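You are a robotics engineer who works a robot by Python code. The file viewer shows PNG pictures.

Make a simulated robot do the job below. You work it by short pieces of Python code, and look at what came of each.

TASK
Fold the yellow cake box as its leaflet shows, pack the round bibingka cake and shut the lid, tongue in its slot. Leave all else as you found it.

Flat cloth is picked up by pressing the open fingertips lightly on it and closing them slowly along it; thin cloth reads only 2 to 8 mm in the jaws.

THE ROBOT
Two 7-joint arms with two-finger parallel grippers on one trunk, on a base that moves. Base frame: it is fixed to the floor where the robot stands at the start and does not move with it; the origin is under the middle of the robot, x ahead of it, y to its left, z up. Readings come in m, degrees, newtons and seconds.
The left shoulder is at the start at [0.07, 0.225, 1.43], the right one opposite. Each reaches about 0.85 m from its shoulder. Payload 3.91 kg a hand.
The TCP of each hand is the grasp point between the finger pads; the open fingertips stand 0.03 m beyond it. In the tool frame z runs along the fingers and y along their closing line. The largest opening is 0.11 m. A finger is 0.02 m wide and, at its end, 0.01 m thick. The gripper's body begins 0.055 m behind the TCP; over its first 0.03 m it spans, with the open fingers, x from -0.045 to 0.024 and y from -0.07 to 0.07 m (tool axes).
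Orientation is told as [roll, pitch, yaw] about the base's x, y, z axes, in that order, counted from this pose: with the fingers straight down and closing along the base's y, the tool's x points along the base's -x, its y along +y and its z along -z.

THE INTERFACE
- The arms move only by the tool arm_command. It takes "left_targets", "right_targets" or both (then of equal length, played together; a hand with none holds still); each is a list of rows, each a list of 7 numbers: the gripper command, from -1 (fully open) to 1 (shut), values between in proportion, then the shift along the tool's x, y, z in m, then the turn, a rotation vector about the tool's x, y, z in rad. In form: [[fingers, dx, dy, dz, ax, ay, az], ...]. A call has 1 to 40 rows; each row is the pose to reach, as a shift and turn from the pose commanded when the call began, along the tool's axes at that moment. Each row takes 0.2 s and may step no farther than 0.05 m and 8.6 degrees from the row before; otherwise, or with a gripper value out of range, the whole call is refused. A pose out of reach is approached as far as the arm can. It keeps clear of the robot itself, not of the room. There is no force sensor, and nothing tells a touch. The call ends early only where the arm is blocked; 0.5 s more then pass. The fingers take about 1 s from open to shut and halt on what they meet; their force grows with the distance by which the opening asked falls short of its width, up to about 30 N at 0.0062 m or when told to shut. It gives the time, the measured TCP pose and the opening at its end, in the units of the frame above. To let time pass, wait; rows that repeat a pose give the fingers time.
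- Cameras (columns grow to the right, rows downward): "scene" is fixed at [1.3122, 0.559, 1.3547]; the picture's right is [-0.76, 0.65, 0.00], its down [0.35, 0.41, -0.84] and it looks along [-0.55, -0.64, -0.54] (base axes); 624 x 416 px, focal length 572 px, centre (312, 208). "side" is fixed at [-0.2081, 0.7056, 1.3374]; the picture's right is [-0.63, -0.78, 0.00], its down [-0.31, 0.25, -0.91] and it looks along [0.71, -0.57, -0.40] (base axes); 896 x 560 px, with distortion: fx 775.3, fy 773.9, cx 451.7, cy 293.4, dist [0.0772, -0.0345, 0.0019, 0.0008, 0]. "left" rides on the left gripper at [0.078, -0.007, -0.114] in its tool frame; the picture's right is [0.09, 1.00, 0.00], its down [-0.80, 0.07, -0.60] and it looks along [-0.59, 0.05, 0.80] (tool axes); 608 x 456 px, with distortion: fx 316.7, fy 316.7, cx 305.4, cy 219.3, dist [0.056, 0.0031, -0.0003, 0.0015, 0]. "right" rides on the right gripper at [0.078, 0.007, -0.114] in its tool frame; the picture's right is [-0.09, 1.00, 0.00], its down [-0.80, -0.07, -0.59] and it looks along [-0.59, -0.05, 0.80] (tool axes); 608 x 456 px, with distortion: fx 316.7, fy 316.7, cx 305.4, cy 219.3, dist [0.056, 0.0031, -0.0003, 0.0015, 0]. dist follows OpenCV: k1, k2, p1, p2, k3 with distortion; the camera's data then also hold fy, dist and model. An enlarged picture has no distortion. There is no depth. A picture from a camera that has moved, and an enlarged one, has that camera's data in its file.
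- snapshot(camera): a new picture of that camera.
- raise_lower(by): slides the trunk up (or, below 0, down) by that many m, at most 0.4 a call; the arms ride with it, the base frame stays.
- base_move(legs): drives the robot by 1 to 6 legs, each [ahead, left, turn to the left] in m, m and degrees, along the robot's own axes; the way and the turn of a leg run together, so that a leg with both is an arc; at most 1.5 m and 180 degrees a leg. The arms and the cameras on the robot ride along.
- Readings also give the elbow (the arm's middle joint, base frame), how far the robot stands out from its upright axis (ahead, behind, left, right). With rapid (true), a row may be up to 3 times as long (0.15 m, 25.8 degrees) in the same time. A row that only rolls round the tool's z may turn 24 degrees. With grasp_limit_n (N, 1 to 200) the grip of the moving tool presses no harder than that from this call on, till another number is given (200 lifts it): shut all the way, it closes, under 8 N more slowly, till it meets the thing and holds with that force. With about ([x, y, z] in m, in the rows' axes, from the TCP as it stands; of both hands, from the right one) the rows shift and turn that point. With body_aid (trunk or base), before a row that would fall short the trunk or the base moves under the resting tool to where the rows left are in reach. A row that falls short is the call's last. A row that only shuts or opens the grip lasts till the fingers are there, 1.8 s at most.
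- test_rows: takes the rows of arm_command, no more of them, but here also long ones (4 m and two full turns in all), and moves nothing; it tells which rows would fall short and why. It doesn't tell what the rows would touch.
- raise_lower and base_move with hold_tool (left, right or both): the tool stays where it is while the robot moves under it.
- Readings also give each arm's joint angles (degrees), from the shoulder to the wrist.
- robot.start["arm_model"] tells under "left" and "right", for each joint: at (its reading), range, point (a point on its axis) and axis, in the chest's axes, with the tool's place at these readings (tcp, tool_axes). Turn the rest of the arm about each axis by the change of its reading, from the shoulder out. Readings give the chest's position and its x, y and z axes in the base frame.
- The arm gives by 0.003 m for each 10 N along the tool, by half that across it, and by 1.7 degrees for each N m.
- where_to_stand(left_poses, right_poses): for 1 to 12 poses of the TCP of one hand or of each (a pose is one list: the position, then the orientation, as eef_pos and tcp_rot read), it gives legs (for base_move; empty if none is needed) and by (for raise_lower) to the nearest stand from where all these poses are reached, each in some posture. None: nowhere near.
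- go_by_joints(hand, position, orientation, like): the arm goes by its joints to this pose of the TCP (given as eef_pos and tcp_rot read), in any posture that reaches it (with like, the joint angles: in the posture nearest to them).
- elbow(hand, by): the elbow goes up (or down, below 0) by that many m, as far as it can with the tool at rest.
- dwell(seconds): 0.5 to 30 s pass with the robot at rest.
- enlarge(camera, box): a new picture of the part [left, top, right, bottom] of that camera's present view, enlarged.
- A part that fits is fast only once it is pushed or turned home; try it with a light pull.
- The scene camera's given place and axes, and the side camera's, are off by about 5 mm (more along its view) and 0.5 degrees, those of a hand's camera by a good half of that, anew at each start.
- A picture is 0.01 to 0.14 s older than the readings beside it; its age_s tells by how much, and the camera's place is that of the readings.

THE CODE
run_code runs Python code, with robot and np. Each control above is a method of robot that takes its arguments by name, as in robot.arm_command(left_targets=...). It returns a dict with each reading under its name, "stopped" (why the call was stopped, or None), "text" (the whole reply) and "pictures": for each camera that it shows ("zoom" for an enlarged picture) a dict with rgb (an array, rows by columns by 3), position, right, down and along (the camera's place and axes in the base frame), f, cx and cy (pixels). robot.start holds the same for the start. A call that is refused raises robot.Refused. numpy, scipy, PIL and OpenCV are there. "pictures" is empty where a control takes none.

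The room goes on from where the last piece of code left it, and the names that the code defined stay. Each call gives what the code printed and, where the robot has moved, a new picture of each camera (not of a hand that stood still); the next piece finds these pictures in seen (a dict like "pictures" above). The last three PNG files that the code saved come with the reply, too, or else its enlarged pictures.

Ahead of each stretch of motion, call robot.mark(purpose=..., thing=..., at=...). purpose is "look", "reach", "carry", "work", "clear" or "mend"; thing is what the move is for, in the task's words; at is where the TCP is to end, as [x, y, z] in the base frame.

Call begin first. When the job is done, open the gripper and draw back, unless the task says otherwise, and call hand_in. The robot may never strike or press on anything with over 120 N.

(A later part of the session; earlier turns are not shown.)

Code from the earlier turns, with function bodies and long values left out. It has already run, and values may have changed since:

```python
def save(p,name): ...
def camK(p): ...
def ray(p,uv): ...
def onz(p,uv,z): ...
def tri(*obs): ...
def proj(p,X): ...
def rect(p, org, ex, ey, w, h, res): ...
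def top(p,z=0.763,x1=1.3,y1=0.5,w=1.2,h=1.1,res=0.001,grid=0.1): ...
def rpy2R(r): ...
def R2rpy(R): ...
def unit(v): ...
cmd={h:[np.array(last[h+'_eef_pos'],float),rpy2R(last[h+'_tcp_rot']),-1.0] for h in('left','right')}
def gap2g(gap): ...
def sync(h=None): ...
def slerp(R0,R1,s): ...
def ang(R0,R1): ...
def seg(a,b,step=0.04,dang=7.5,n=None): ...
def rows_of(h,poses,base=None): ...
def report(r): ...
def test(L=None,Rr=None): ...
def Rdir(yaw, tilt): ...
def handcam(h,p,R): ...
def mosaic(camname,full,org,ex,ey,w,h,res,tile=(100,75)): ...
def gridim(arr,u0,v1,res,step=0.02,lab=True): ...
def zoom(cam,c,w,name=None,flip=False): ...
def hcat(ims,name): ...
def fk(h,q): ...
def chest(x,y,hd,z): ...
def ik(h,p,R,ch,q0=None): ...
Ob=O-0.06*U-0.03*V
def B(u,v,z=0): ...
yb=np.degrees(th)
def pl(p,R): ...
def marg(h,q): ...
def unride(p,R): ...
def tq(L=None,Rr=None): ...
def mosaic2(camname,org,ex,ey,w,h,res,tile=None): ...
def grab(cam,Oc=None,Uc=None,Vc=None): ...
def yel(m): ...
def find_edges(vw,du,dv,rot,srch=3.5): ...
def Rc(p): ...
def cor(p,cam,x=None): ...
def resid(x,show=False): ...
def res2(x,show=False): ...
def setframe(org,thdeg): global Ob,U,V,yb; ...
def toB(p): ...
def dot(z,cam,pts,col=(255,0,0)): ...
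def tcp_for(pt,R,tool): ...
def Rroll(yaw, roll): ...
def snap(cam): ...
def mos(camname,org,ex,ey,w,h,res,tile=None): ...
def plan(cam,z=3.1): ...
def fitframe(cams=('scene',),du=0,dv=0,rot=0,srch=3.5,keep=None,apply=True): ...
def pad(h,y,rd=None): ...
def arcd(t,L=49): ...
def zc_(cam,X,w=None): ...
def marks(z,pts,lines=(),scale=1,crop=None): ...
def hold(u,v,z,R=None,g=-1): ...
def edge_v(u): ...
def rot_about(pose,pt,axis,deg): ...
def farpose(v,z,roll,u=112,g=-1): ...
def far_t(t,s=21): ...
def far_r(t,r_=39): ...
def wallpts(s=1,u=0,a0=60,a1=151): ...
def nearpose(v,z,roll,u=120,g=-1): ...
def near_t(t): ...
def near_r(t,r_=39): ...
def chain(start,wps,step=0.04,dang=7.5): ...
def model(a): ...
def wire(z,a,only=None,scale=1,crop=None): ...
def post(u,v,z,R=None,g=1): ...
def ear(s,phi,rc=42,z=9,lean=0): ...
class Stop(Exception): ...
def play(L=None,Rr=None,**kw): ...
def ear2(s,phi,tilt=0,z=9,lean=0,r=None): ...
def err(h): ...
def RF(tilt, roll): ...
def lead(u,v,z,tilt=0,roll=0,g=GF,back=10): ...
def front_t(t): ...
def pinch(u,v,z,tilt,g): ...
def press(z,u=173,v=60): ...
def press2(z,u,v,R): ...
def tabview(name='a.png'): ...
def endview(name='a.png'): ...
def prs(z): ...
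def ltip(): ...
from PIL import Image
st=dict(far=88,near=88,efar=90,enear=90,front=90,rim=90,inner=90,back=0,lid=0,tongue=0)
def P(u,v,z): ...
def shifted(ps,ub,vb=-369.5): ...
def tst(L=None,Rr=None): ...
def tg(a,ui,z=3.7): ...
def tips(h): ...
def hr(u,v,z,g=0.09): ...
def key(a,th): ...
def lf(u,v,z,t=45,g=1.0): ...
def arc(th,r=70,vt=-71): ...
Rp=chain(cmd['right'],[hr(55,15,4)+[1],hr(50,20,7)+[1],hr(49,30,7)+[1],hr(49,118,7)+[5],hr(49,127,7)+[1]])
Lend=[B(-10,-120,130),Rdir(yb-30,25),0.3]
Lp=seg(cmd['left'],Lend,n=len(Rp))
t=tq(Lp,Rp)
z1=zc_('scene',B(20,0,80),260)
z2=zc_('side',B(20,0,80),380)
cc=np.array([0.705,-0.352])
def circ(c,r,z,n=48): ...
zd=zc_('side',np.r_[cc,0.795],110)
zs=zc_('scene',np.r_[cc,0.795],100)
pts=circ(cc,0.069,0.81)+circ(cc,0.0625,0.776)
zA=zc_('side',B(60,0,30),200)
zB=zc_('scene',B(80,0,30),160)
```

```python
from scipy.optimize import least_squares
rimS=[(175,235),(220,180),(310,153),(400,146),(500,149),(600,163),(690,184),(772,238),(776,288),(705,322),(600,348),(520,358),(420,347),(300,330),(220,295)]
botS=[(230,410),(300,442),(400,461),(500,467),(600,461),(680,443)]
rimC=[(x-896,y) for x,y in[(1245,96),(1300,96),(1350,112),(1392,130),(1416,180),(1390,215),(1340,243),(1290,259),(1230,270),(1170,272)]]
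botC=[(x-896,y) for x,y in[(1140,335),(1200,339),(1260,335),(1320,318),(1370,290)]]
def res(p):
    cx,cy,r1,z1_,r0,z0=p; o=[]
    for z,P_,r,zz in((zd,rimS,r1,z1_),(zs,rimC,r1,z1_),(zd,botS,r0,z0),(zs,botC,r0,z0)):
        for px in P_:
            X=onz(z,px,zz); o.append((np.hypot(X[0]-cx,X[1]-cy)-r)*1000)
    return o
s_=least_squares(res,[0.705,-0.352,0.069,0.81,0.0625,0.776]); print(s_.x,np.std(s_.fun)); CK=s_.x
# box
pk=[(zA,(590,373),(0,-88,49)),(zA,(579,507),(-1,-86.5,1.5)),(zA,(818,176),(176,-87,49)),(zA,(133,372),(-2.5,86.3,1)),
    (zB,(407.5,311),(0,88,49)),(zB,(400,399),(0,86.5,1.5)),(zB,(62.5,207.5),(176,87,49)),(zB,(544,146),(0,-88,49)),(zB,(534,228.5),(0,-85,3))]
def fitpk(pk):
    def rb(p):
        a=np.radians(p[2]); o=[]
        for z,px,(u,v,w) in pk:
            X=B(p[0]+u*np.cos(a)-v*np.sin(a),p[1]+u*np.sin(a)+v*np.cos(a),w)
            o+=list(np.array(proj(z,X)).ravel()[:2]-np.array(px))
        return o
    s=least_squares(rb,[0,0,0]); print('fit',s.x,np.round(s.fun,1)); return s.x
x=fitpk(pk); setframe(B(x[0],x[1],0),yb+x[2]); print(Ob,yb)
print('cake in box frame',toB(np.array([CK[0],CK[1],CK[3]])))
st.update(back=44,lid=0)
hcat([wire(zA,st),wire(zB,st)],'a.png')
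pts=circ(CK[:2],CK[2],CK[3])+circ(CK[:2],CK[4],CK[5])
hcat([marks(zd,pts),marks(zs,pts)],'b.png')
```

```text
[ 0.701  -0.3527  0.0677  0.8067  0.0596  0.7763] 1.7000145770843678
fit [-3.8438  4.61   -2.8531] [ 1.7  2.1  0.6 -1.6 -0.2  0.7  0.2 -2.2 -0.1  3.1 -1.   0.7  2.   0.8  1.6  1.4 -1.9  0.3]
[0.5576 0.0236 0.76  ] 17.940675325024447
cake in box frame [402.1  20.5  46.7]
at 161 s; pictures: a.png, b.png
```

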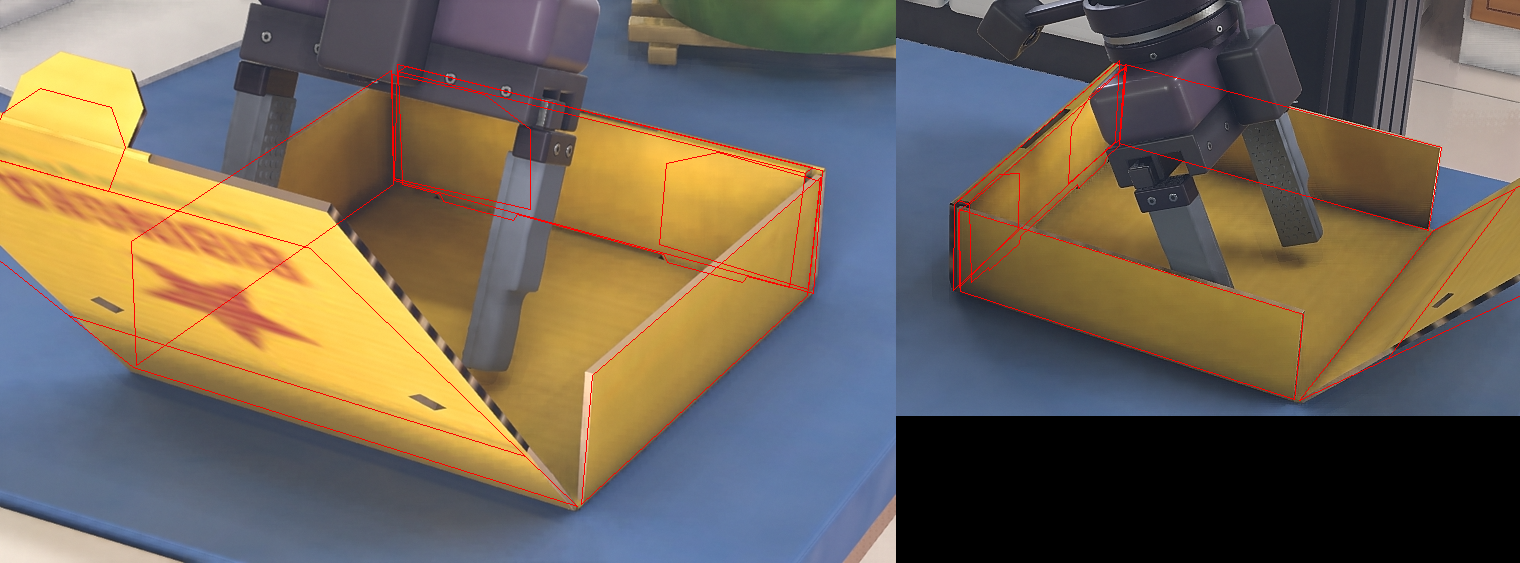

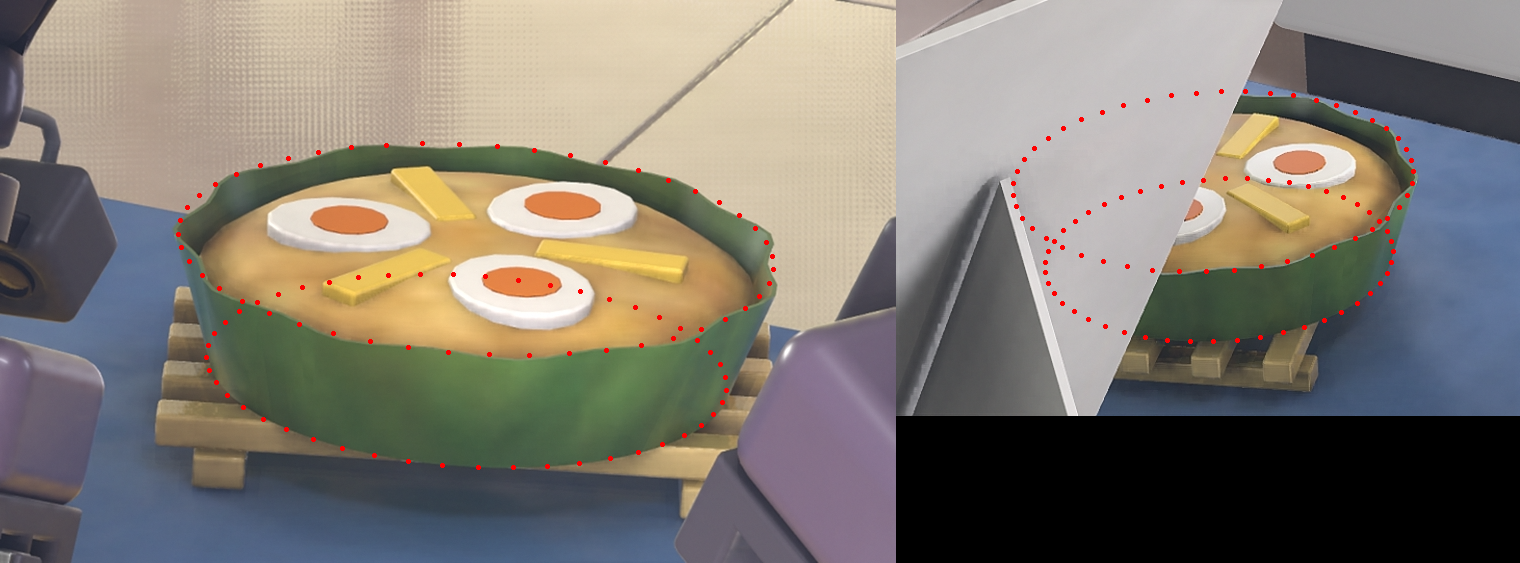

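```python
cu,cv,_=toB(np.array([CK[0],CK[1],0.8]))
RL=Rdir(yb-90,10); RR=Rdir(yb+90,12)
def cl(u,v,z,ue=42.5,g=-1.0): return [tcp_for(B(u-ue,v,z),RL,(-10,0,30)),RL,g]
def cr(u,v,z,ue=42.5,g=-1.0): return [tcp_for(B(u+ue,v,z),RR,(-10,0,30)),RR,g]
p0=toB(cmd['right'][0]); print(p0,toB(cmd['left'][0]))
Rm=Rdir(yb+90,20)
Rp=chain(cmd['right'],[[B(p0[0]+8,p0[1]-8,p0[2]+22),cmd['right'][1],cmd['right'][2]]+[1],[B(p0[0]+40,p0[1]-12,105),Rm,cmd['right'][2]]+[2],[B(200,cv,118),Rdir(yb+90,17),-0.8]+[3],cr(cu,cv,82,50)+[7],cr(cu,cv,64,56)+[2]])
Lp=chain(cmd['left'],[[B(25,-170,135),Rdir(yb-48,20),0.0]+[3],[B(110,-90,130),Rdir(yb-70,14),-0.5]+[4],cl(cu,cv,80,70)+[6],cl(cu,cv,64,56)+[2]])
print(len(Lp),len(Rp)); t=tq(Lp,Rp); print(t)
if 'every row' in t:
    robot.mark(purpose='reach',thing='bibingka cake',at=list(Rp[-1][0]))
    play(Lp,Rp)
    pts=circ(CK[:2],CK[2],CK[3])
    hcat([marks(snap('left'),pts+tips('left'),scale=1.5) if False else marks(snap('left'),pts+tips('left')),marks(snap('right'),pts+tips('right'))],'a.png')
```

```text
[55.3 25.2 38.4] [   5.  -224.6  130. ]
15 15
every row is in reach
t 165.2 stopped None
left [ 0.6778 -0.2859  0.8526] [-0.2, -10.0, -72.0] gap 0.1102 err mm [-1.3 -0.8  0.8] deg 0.2 [61.1, -4.4, -82.9, 52.3, -70.2, -21.1, 44.5]
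right [ 0.7237 -0.4199  0.8531] [-0.2, -12.1, 107.9] gap 0.1098 err mm [0.5 1.3 1.8] deg 0.2 [66.0, 53.5, -93.8, 88.7, -58.8, -4.1, 35.8]
at 165 s; pictures: scene, right, left, side, a.png
```

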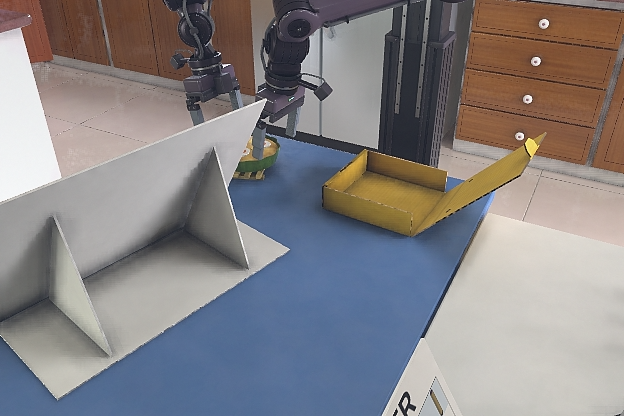

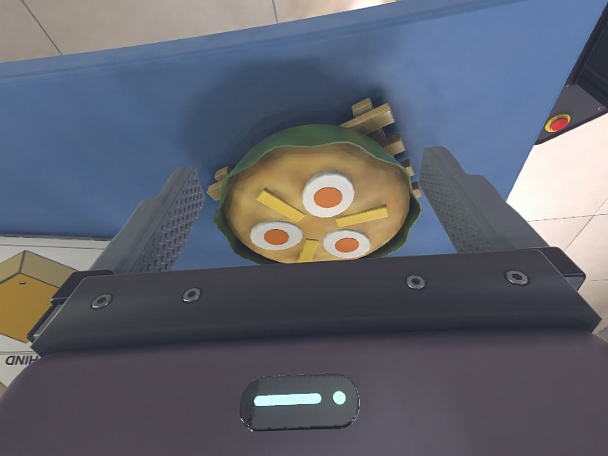

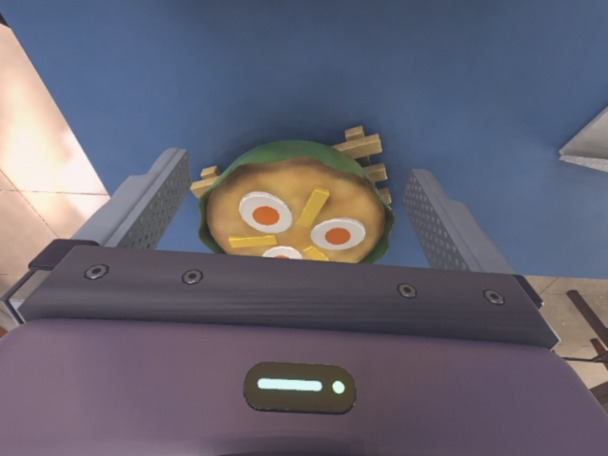

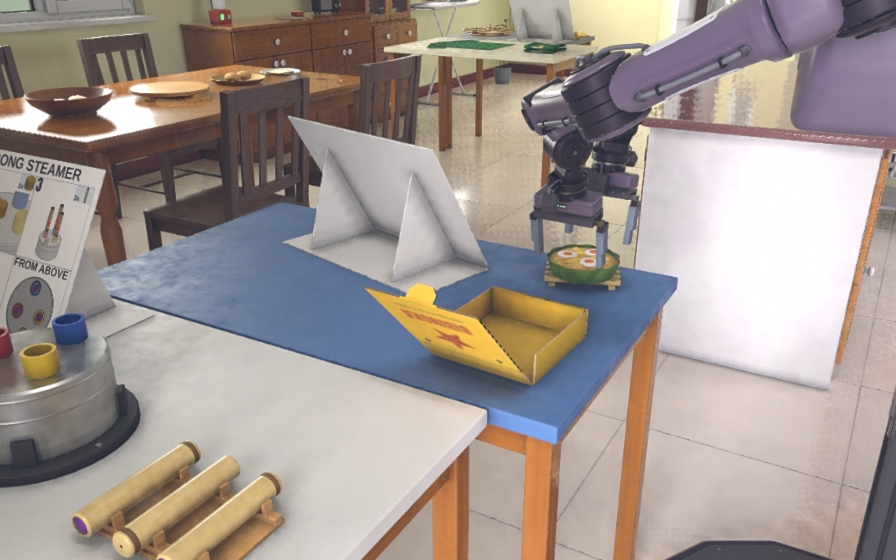

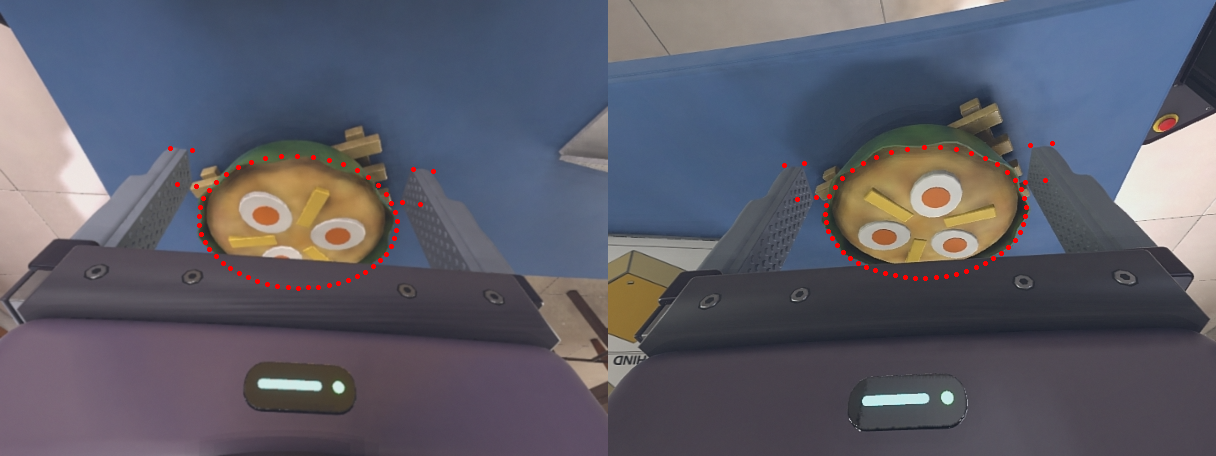

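```python
import cv2
out=[]
for h in('left','right'):
    z=zc_(h,np.array([CK[0],CK[1],0.805])+0,300)
    im=marks(z,circ(CK[:2],CK[2],CK[3],72)+circ(CK[:2],CK[4],CK[5],72)+tips(h))
    out.append(np.array(Image.fromarray(im).resize((1216,912),Image.LANCZOS)))
hcat([out[0]],'a.png'); hcat([out[1]],'b.png')
```

```text
at 165 s; pictures: a.png, b.png
```

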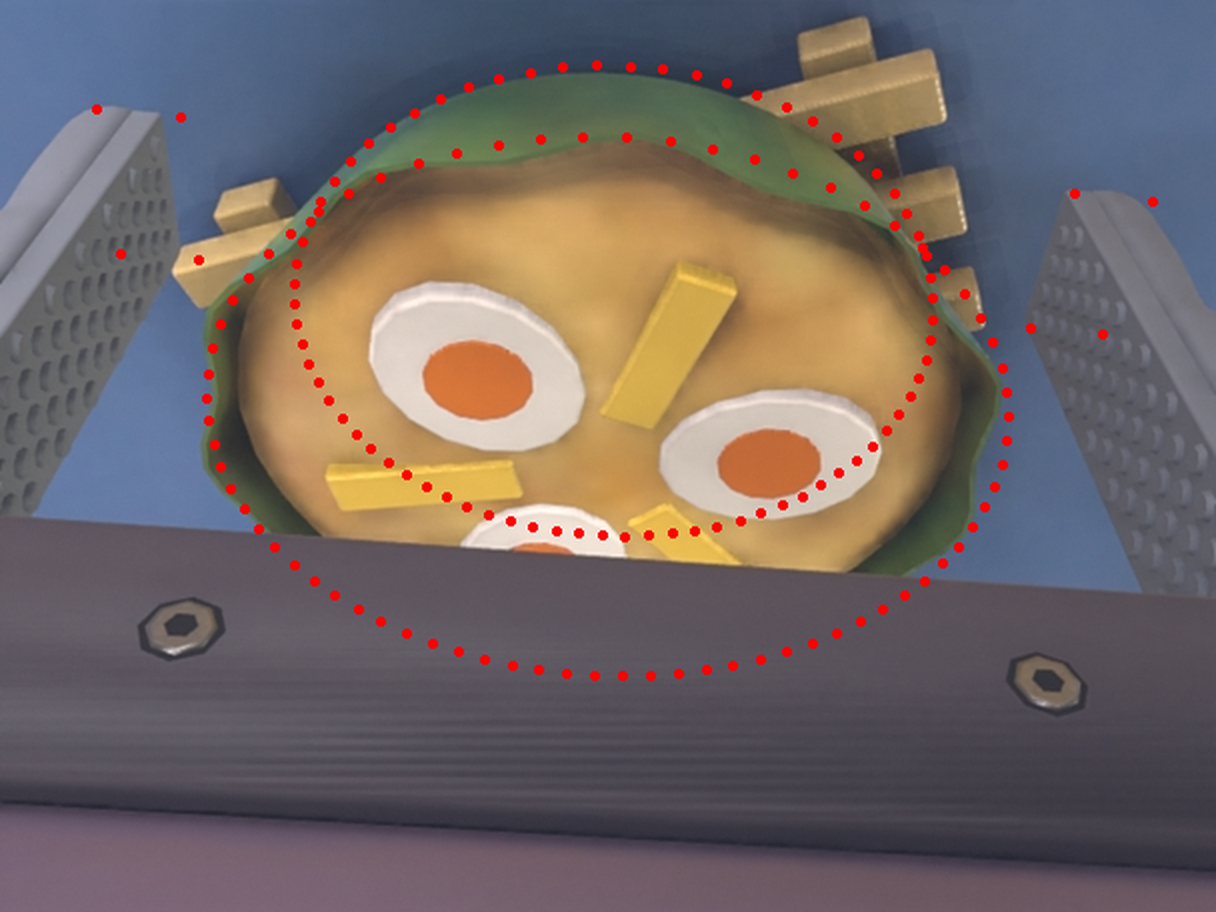

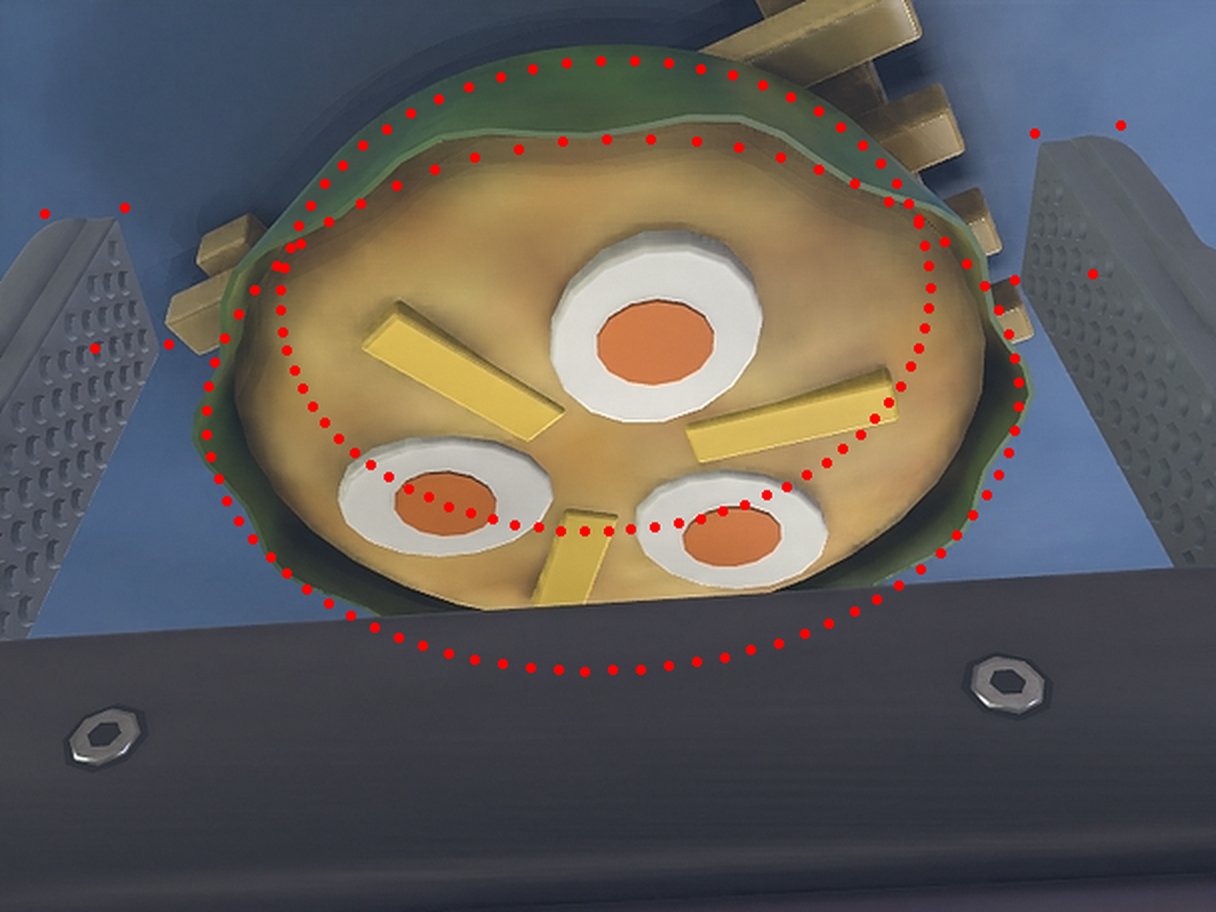

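```python
OL=(2.0,1.3); OR=(3.0,-0.4)
def both(u,v,z,ue=42.5,g=-1.0): return cl(u+OL[0],v+OL[1],z,ue,g), cr(u+OR[0],v+OR[1],z,ue,g)
ks=[both(cu,cv,48,54),both(cu,cv,32,51),both(cu,cv,25,46),both(cu,cv,24,42.5)]
Lp=[k[0] for k in ks]; Rp=[k[1] for k in ks]
t=tq(Lp,Rp); print(t)
if 'every row' in t:
    robot.mark(purpose='reach',thing='bibingka cake',at=list(Rp[-1][0]))
    play(Lp,Rp)
out=[]
for h in('left','right'):
    z=snap(h); out.append(z['rgb'])
hcat([np.array(Image.fromarray(out[0][60:300,100:500]).resize((1200,720),Image.LANCZOS))],'a.png')
hcat([np.array(Image.fromarray(out[1][60:300,110:510]).resize((1200,720),Image.LANCZOS))],'b.png')
hcat([zc_('side',np.array([CK[0],CK[1],0.8]),120)['rgb'],zc_('scene',np.array([CK[0],CK[1],0.8]),100)['rgb']],'c.png')
```

```text
every row is in reach
t 166.5 stopped None
left [ 0.6825 -0.3004  0.8131] [-0.2, -10.0, -72.0] gap 0.1102 err mm [-2.6 -1.   1.3] deg 0.2 [58.6, -10.6, -85.7, 40.2, -64.2, -19.2, 38.3]
right [ 0.7197 -0.4118  0.813 ] [-0.1, -12.1, 107.9] gap 0.1098 err mm [ 0.1 -0.5  1.7] deg 0.2 [62.1, 49.2, -94.8, 83.2, -54.4, -5.0, 33.9]
at 166 s; pictures: scene, right, left, side, a.png, b.png, c.png
```

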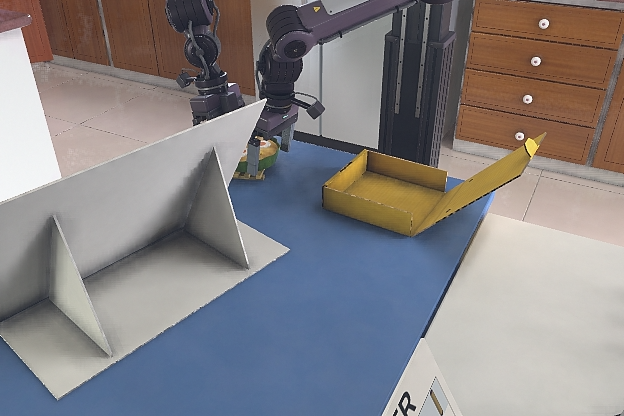

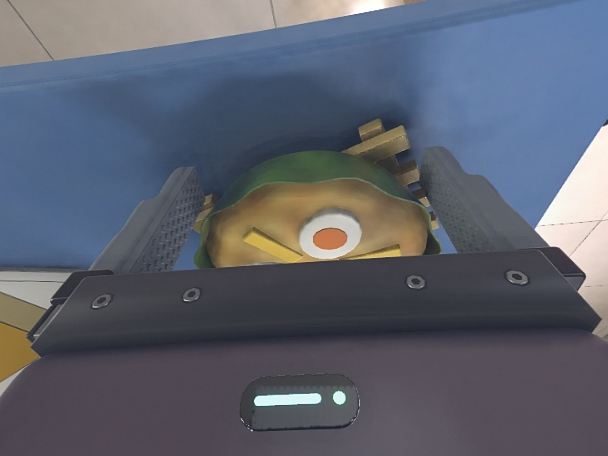

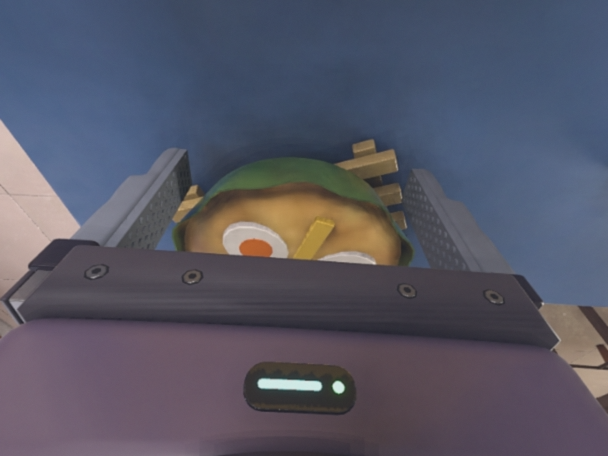

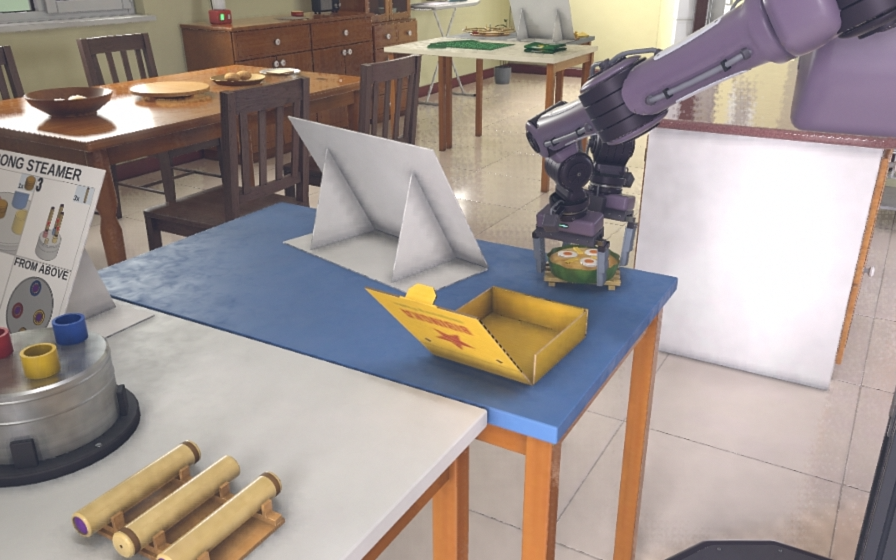

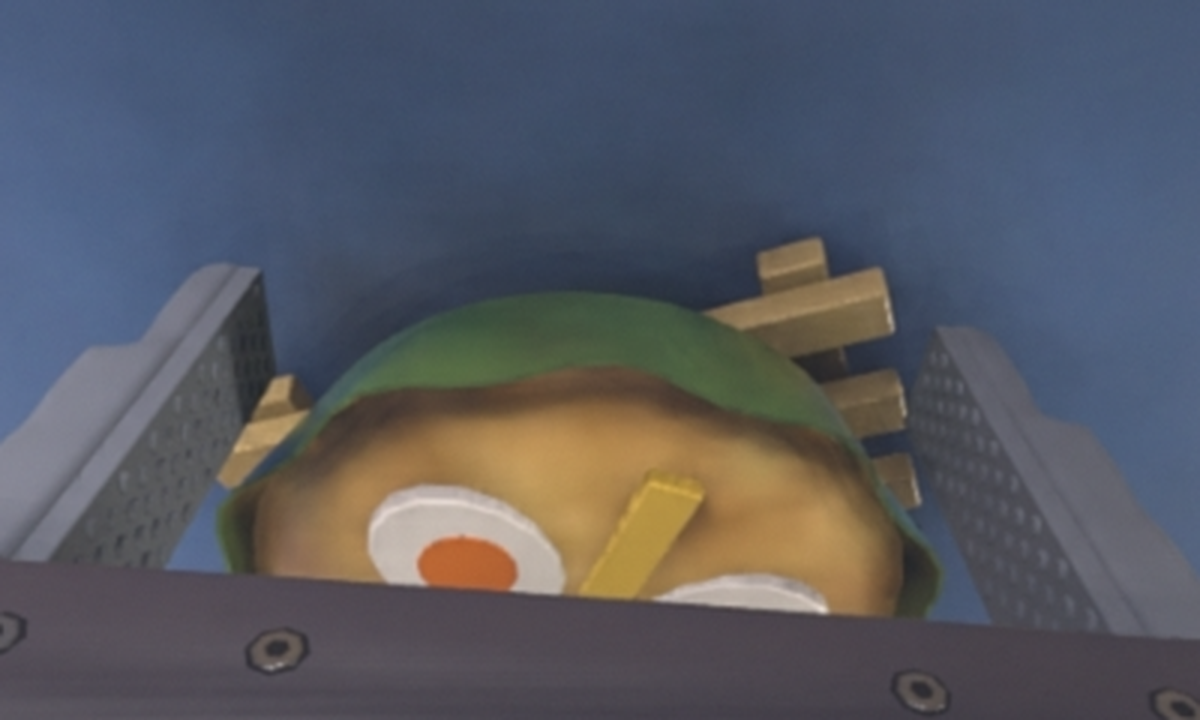

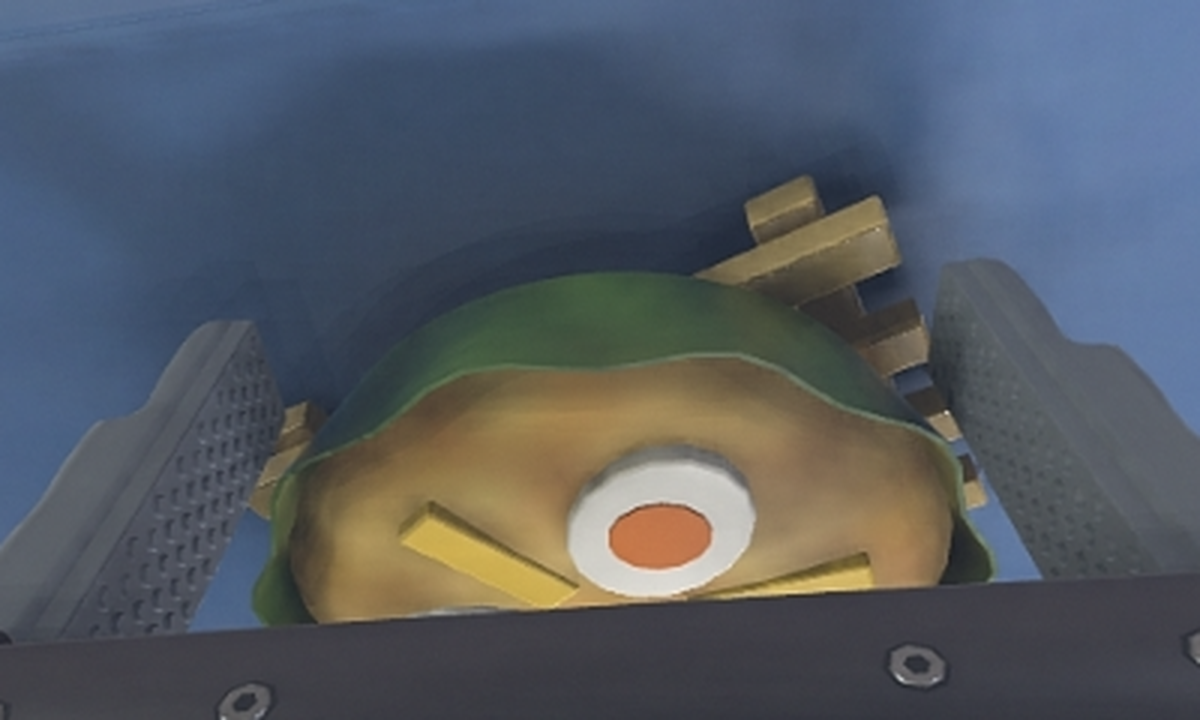

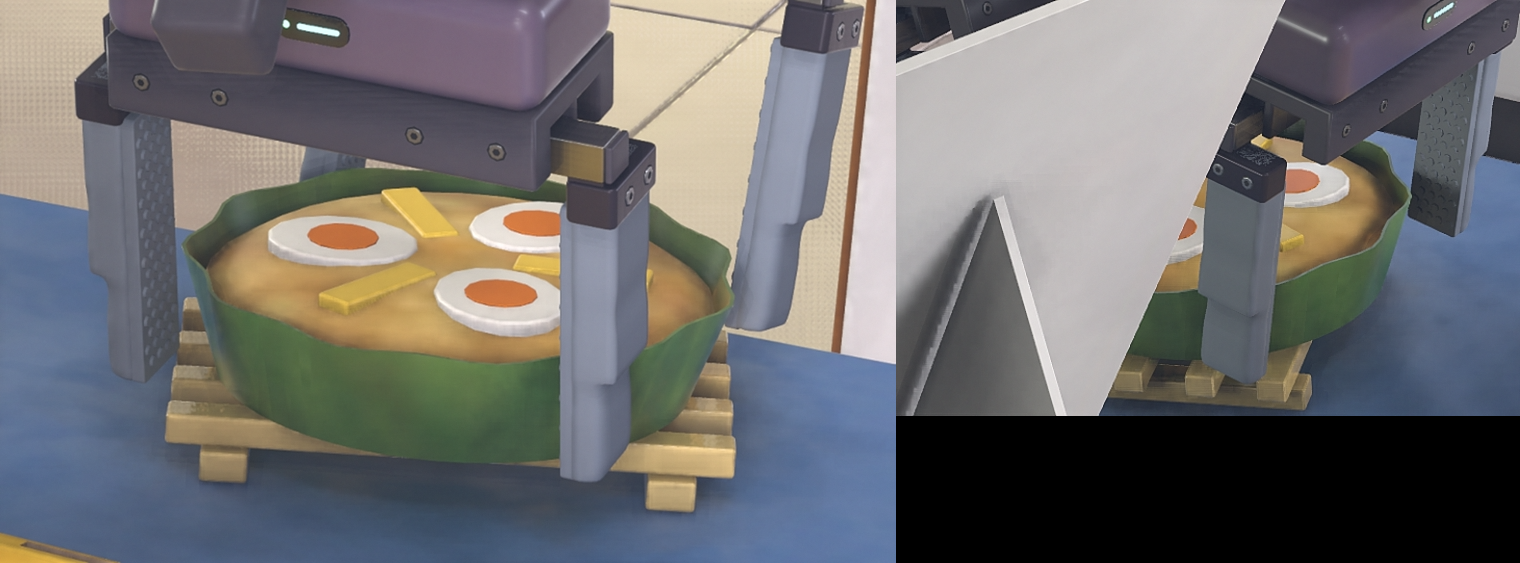

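```python
gq=gap2g(0.076)
k=both(cu,cv,24,42.5,gq)
robot.mark(purpose='reach',thing='bibingka cake',at=list(k[1][0]))
play([k[0]],[k[1]],grasp_limit_n=5)
hcat([np.array(Image.fromarray(snap('left')['rgb'][60:300,100:500]).resize((760,456),Image.LANCZOS)),np.array(Image.fromarray(snap('right')['rgb'][60:300,110:510]).resize((760,456),Image.LANCZOS))],'a.png')
hcat([zc_('side',np.array([CK[0],CK[1],0.8]),120)['rgb'],zc_('scene',np.array([CK[0],CK[1],0.8]),100)['rgb']],'c.png')
```

```text
t 171.6 stopped None
left [ 0.682  -0.2982  0.8129] [-0.1, -9.6, -71.7] gap 0.0872 err mm [-3.1  1.2  1.1] deg 0.5 [58.6, -10.2, -85.7, 40.7, -64.3, -19.7, 38.7]
right [ 0.7197 -0.4132  0.8127] [-0.1, -11.5, 107.6] gap 0.0999 err mm [ 0.1 -1.9  1.4] deg 0.6 [62.2, 49.3, -94.8, 83.1, -54.7, -5.3, 33.9]
at 173 s; pictures: scene, right, left, side, a.png, c.png
```

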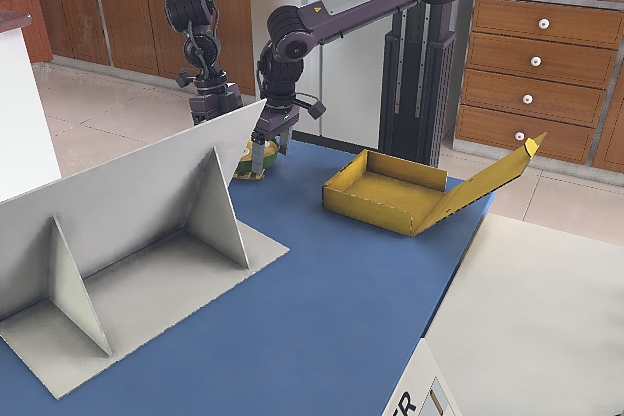

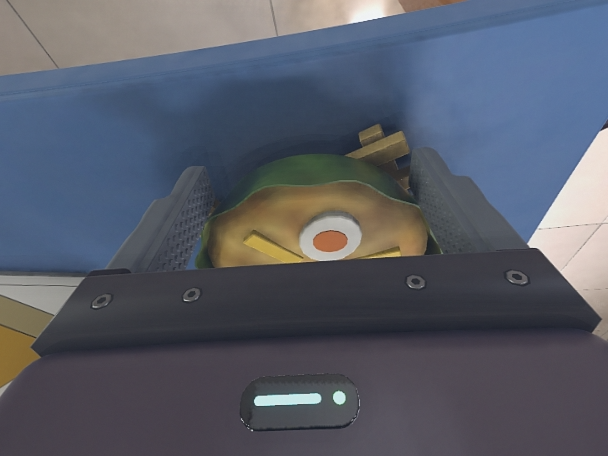

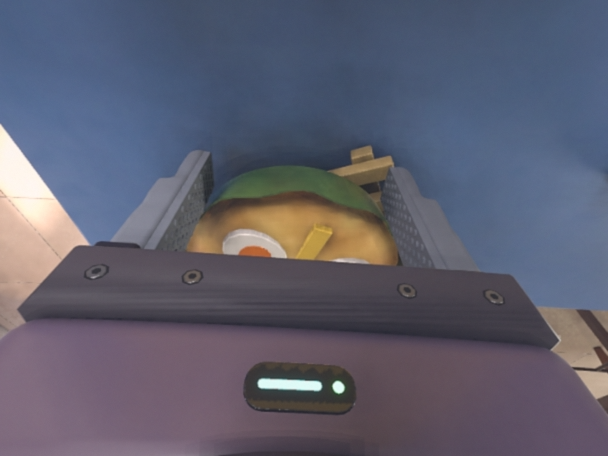

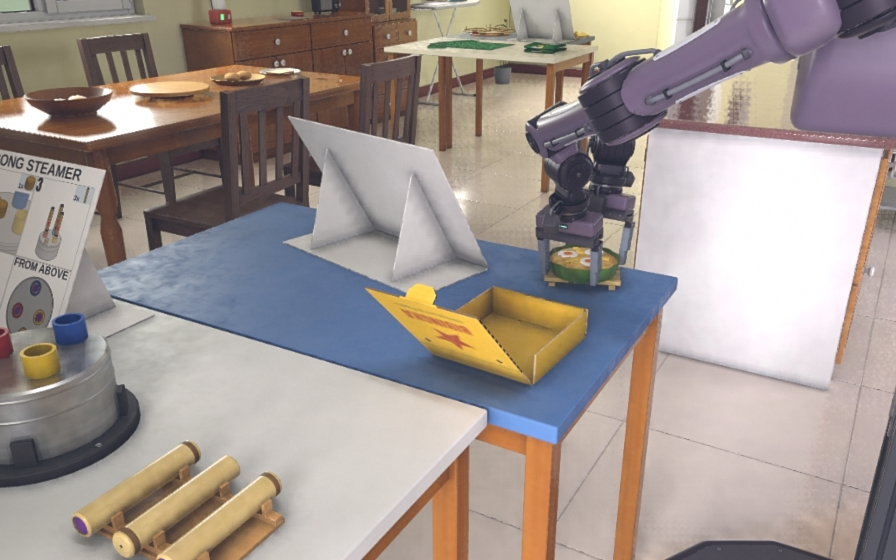

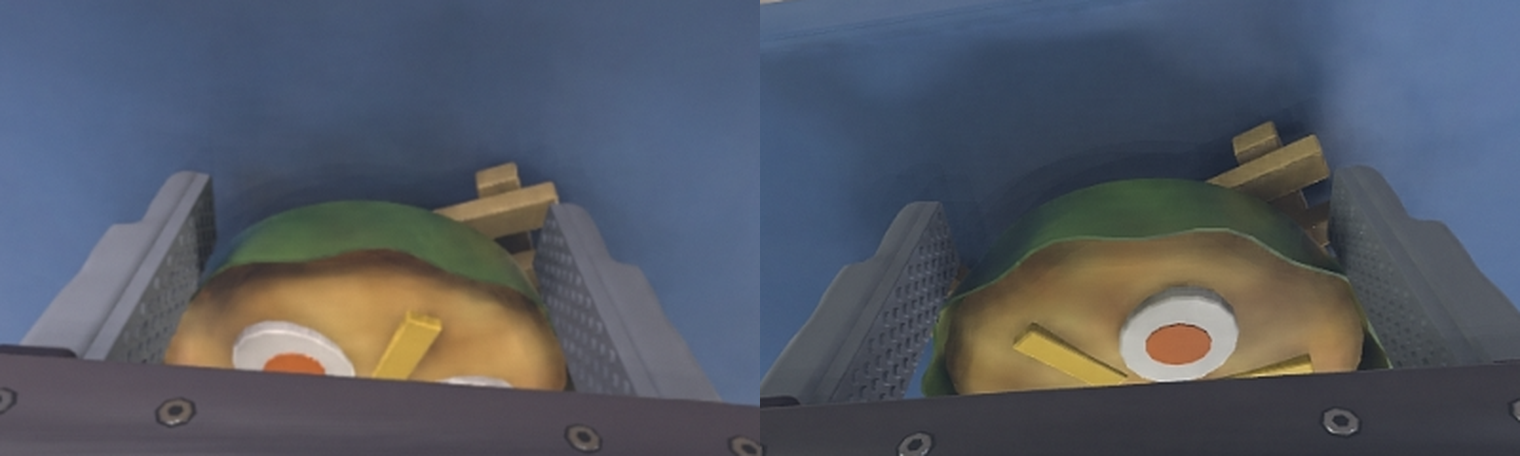

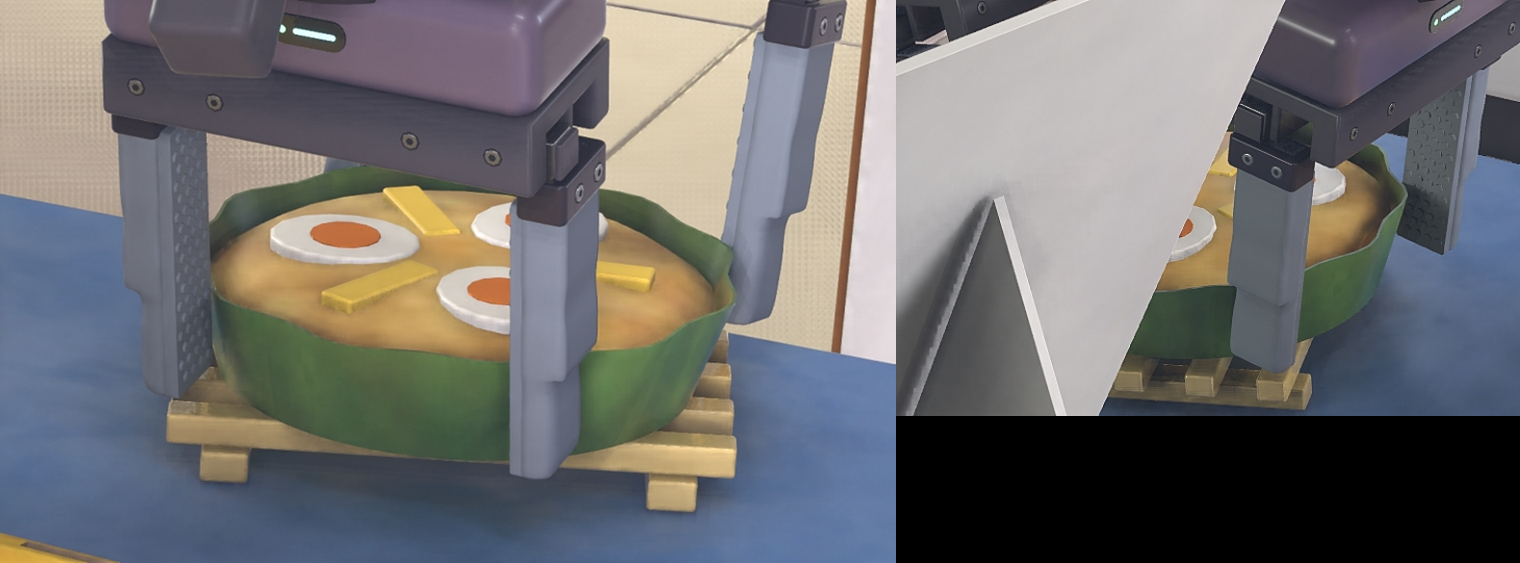

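```python
ks=[both(cu,cv,z,42.5,gq) for z in(27,33,42)]
robot.mark(purpose='carry',thing='bibingka cake',at=list(both(87,0,11.5,42.5,gq)[1][0]))
play([k[0] for k in ks],[k[1] for k in ks])
hcat([zc_('side',np.array([CK[0],CK[1],0.81]),120)['rgb'],zc_('scene',np.array([CK[0],CK[1],0.81]),100)['rgb']],'c.png')
```

```text
t 174.5 stopped None
left [ 0.6827 -0.2971  0.8299] [0.1, -9.5, -72.0] gap 0.0822 err mm [-2.4  2.3  0.1] deg 0.5 [59.7, -8.6, -84.4, 44.9, -66.8, -20.9, 41.0]
right [ 0.7198 -0.4134  0.8305] [-0.1, -11.6, 107.6] gap 0.1019 err mm [ 0.2 -2.1  1.2] deg 0.5 [63.5, 51.0, -93.7, 86.0, -56.9, -5.5, 35.2]
at 175 s; pictures: scene, right, left, side, c.png
```

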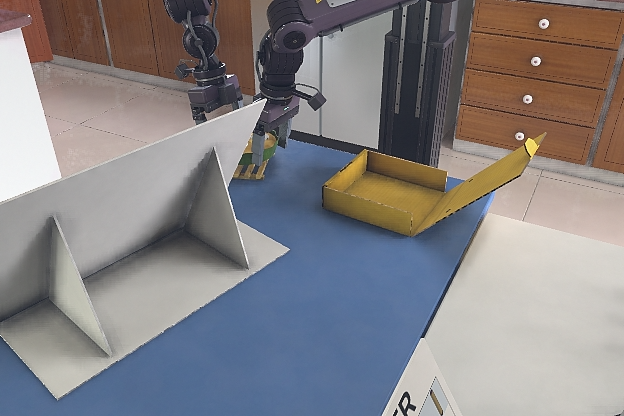

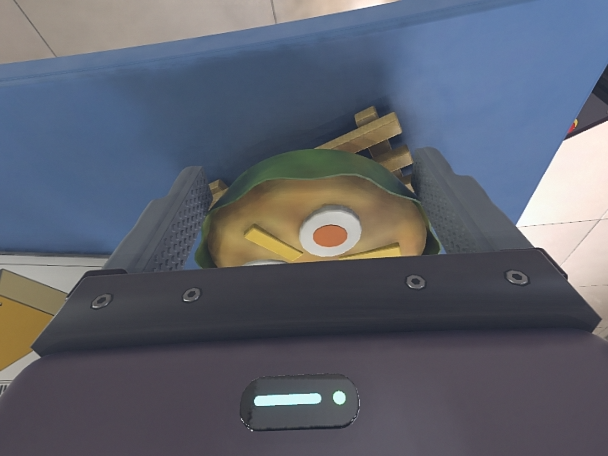

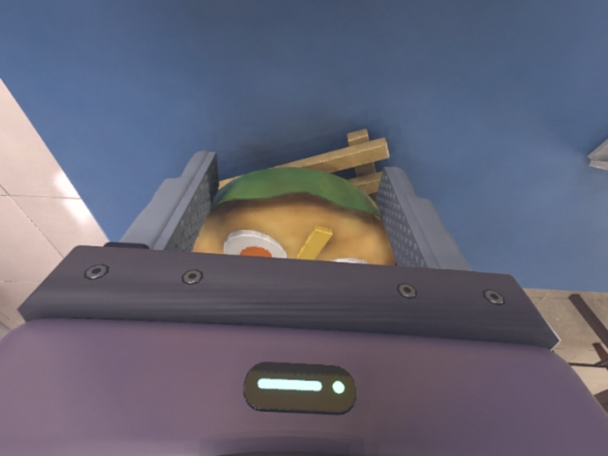

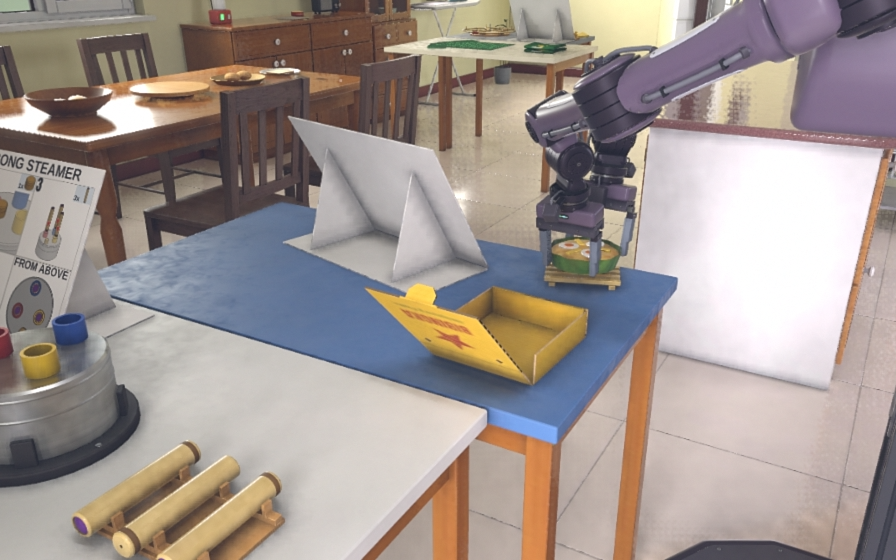

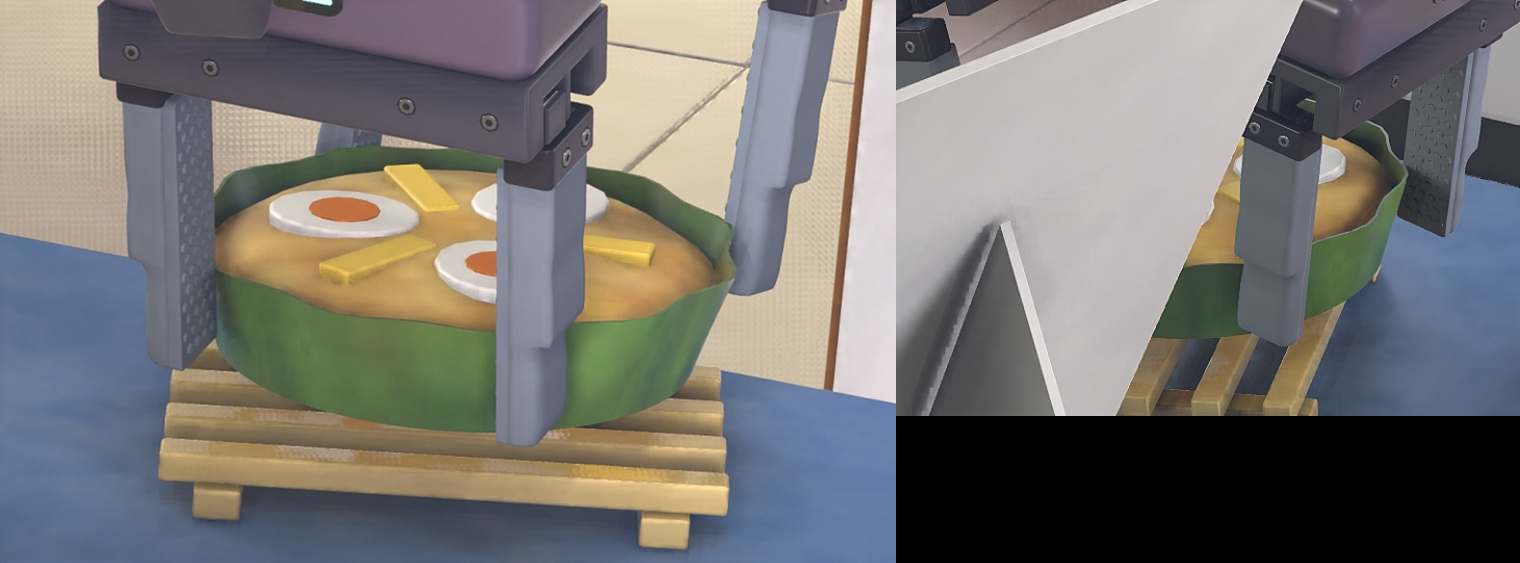

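```python
path=[(cu-3,52),(cu-12,64),(cu-28,73),(cu-52,77),(cu-82,78),(cu-114,78),(cu-146,78),(cu-178,78),(cu-210,78),(cu-242,78),(cu-272,77),(cu-296,76),(cu-313,73),(80,67),(78,58)]
ks=[]
for u_,z_ in path:
    f=(cu-u_)/(cu-78); ks.append(both(u_,cv*(1-f),z_,42.5,gq))
Lp=[k[0] for k in ks]; Rp=[k[1] for k in ks]
t=tq(Lp,Rp); print(t,cu,cv)
if 'every row' in t:
    play(Lp,Rp)
    c_=B(85.5,0,0)[:2]; zf=0.76+0.058-0.0077
    pts=circ(c_,CK[2],zf+0.0304)+circ(c_,CK[4],zf)
    hcat([marks(zc_('side',B(85,0,50),170),pts),marks(zc_('scene',B(85,0,50),150),pts)],'c.png')
```

```text
every row is in reach 402.1 20.5
t 180.3 stopped None
left [0.5622 0.0071 0.8471] [0.0, -9.8, -71.5] gap 0.077 err mm [-3.6  4.5  1.3] deg 0.6 [57.1, 44.7, -79.3, 83.2, -68.5, -12.7, 28.1]
right [ 0.6022 -0.1095  0.8466] [0.0, -11.4, 107.7] gap 0.1018 err mm [ 2.  -0.2  1.3] deg 0.6 [64.9, 2.7, -92.8, 63.4, -64.1, -15.1, 59.5]
at 180 s; pictures: scene, right, left, side, c.png
```

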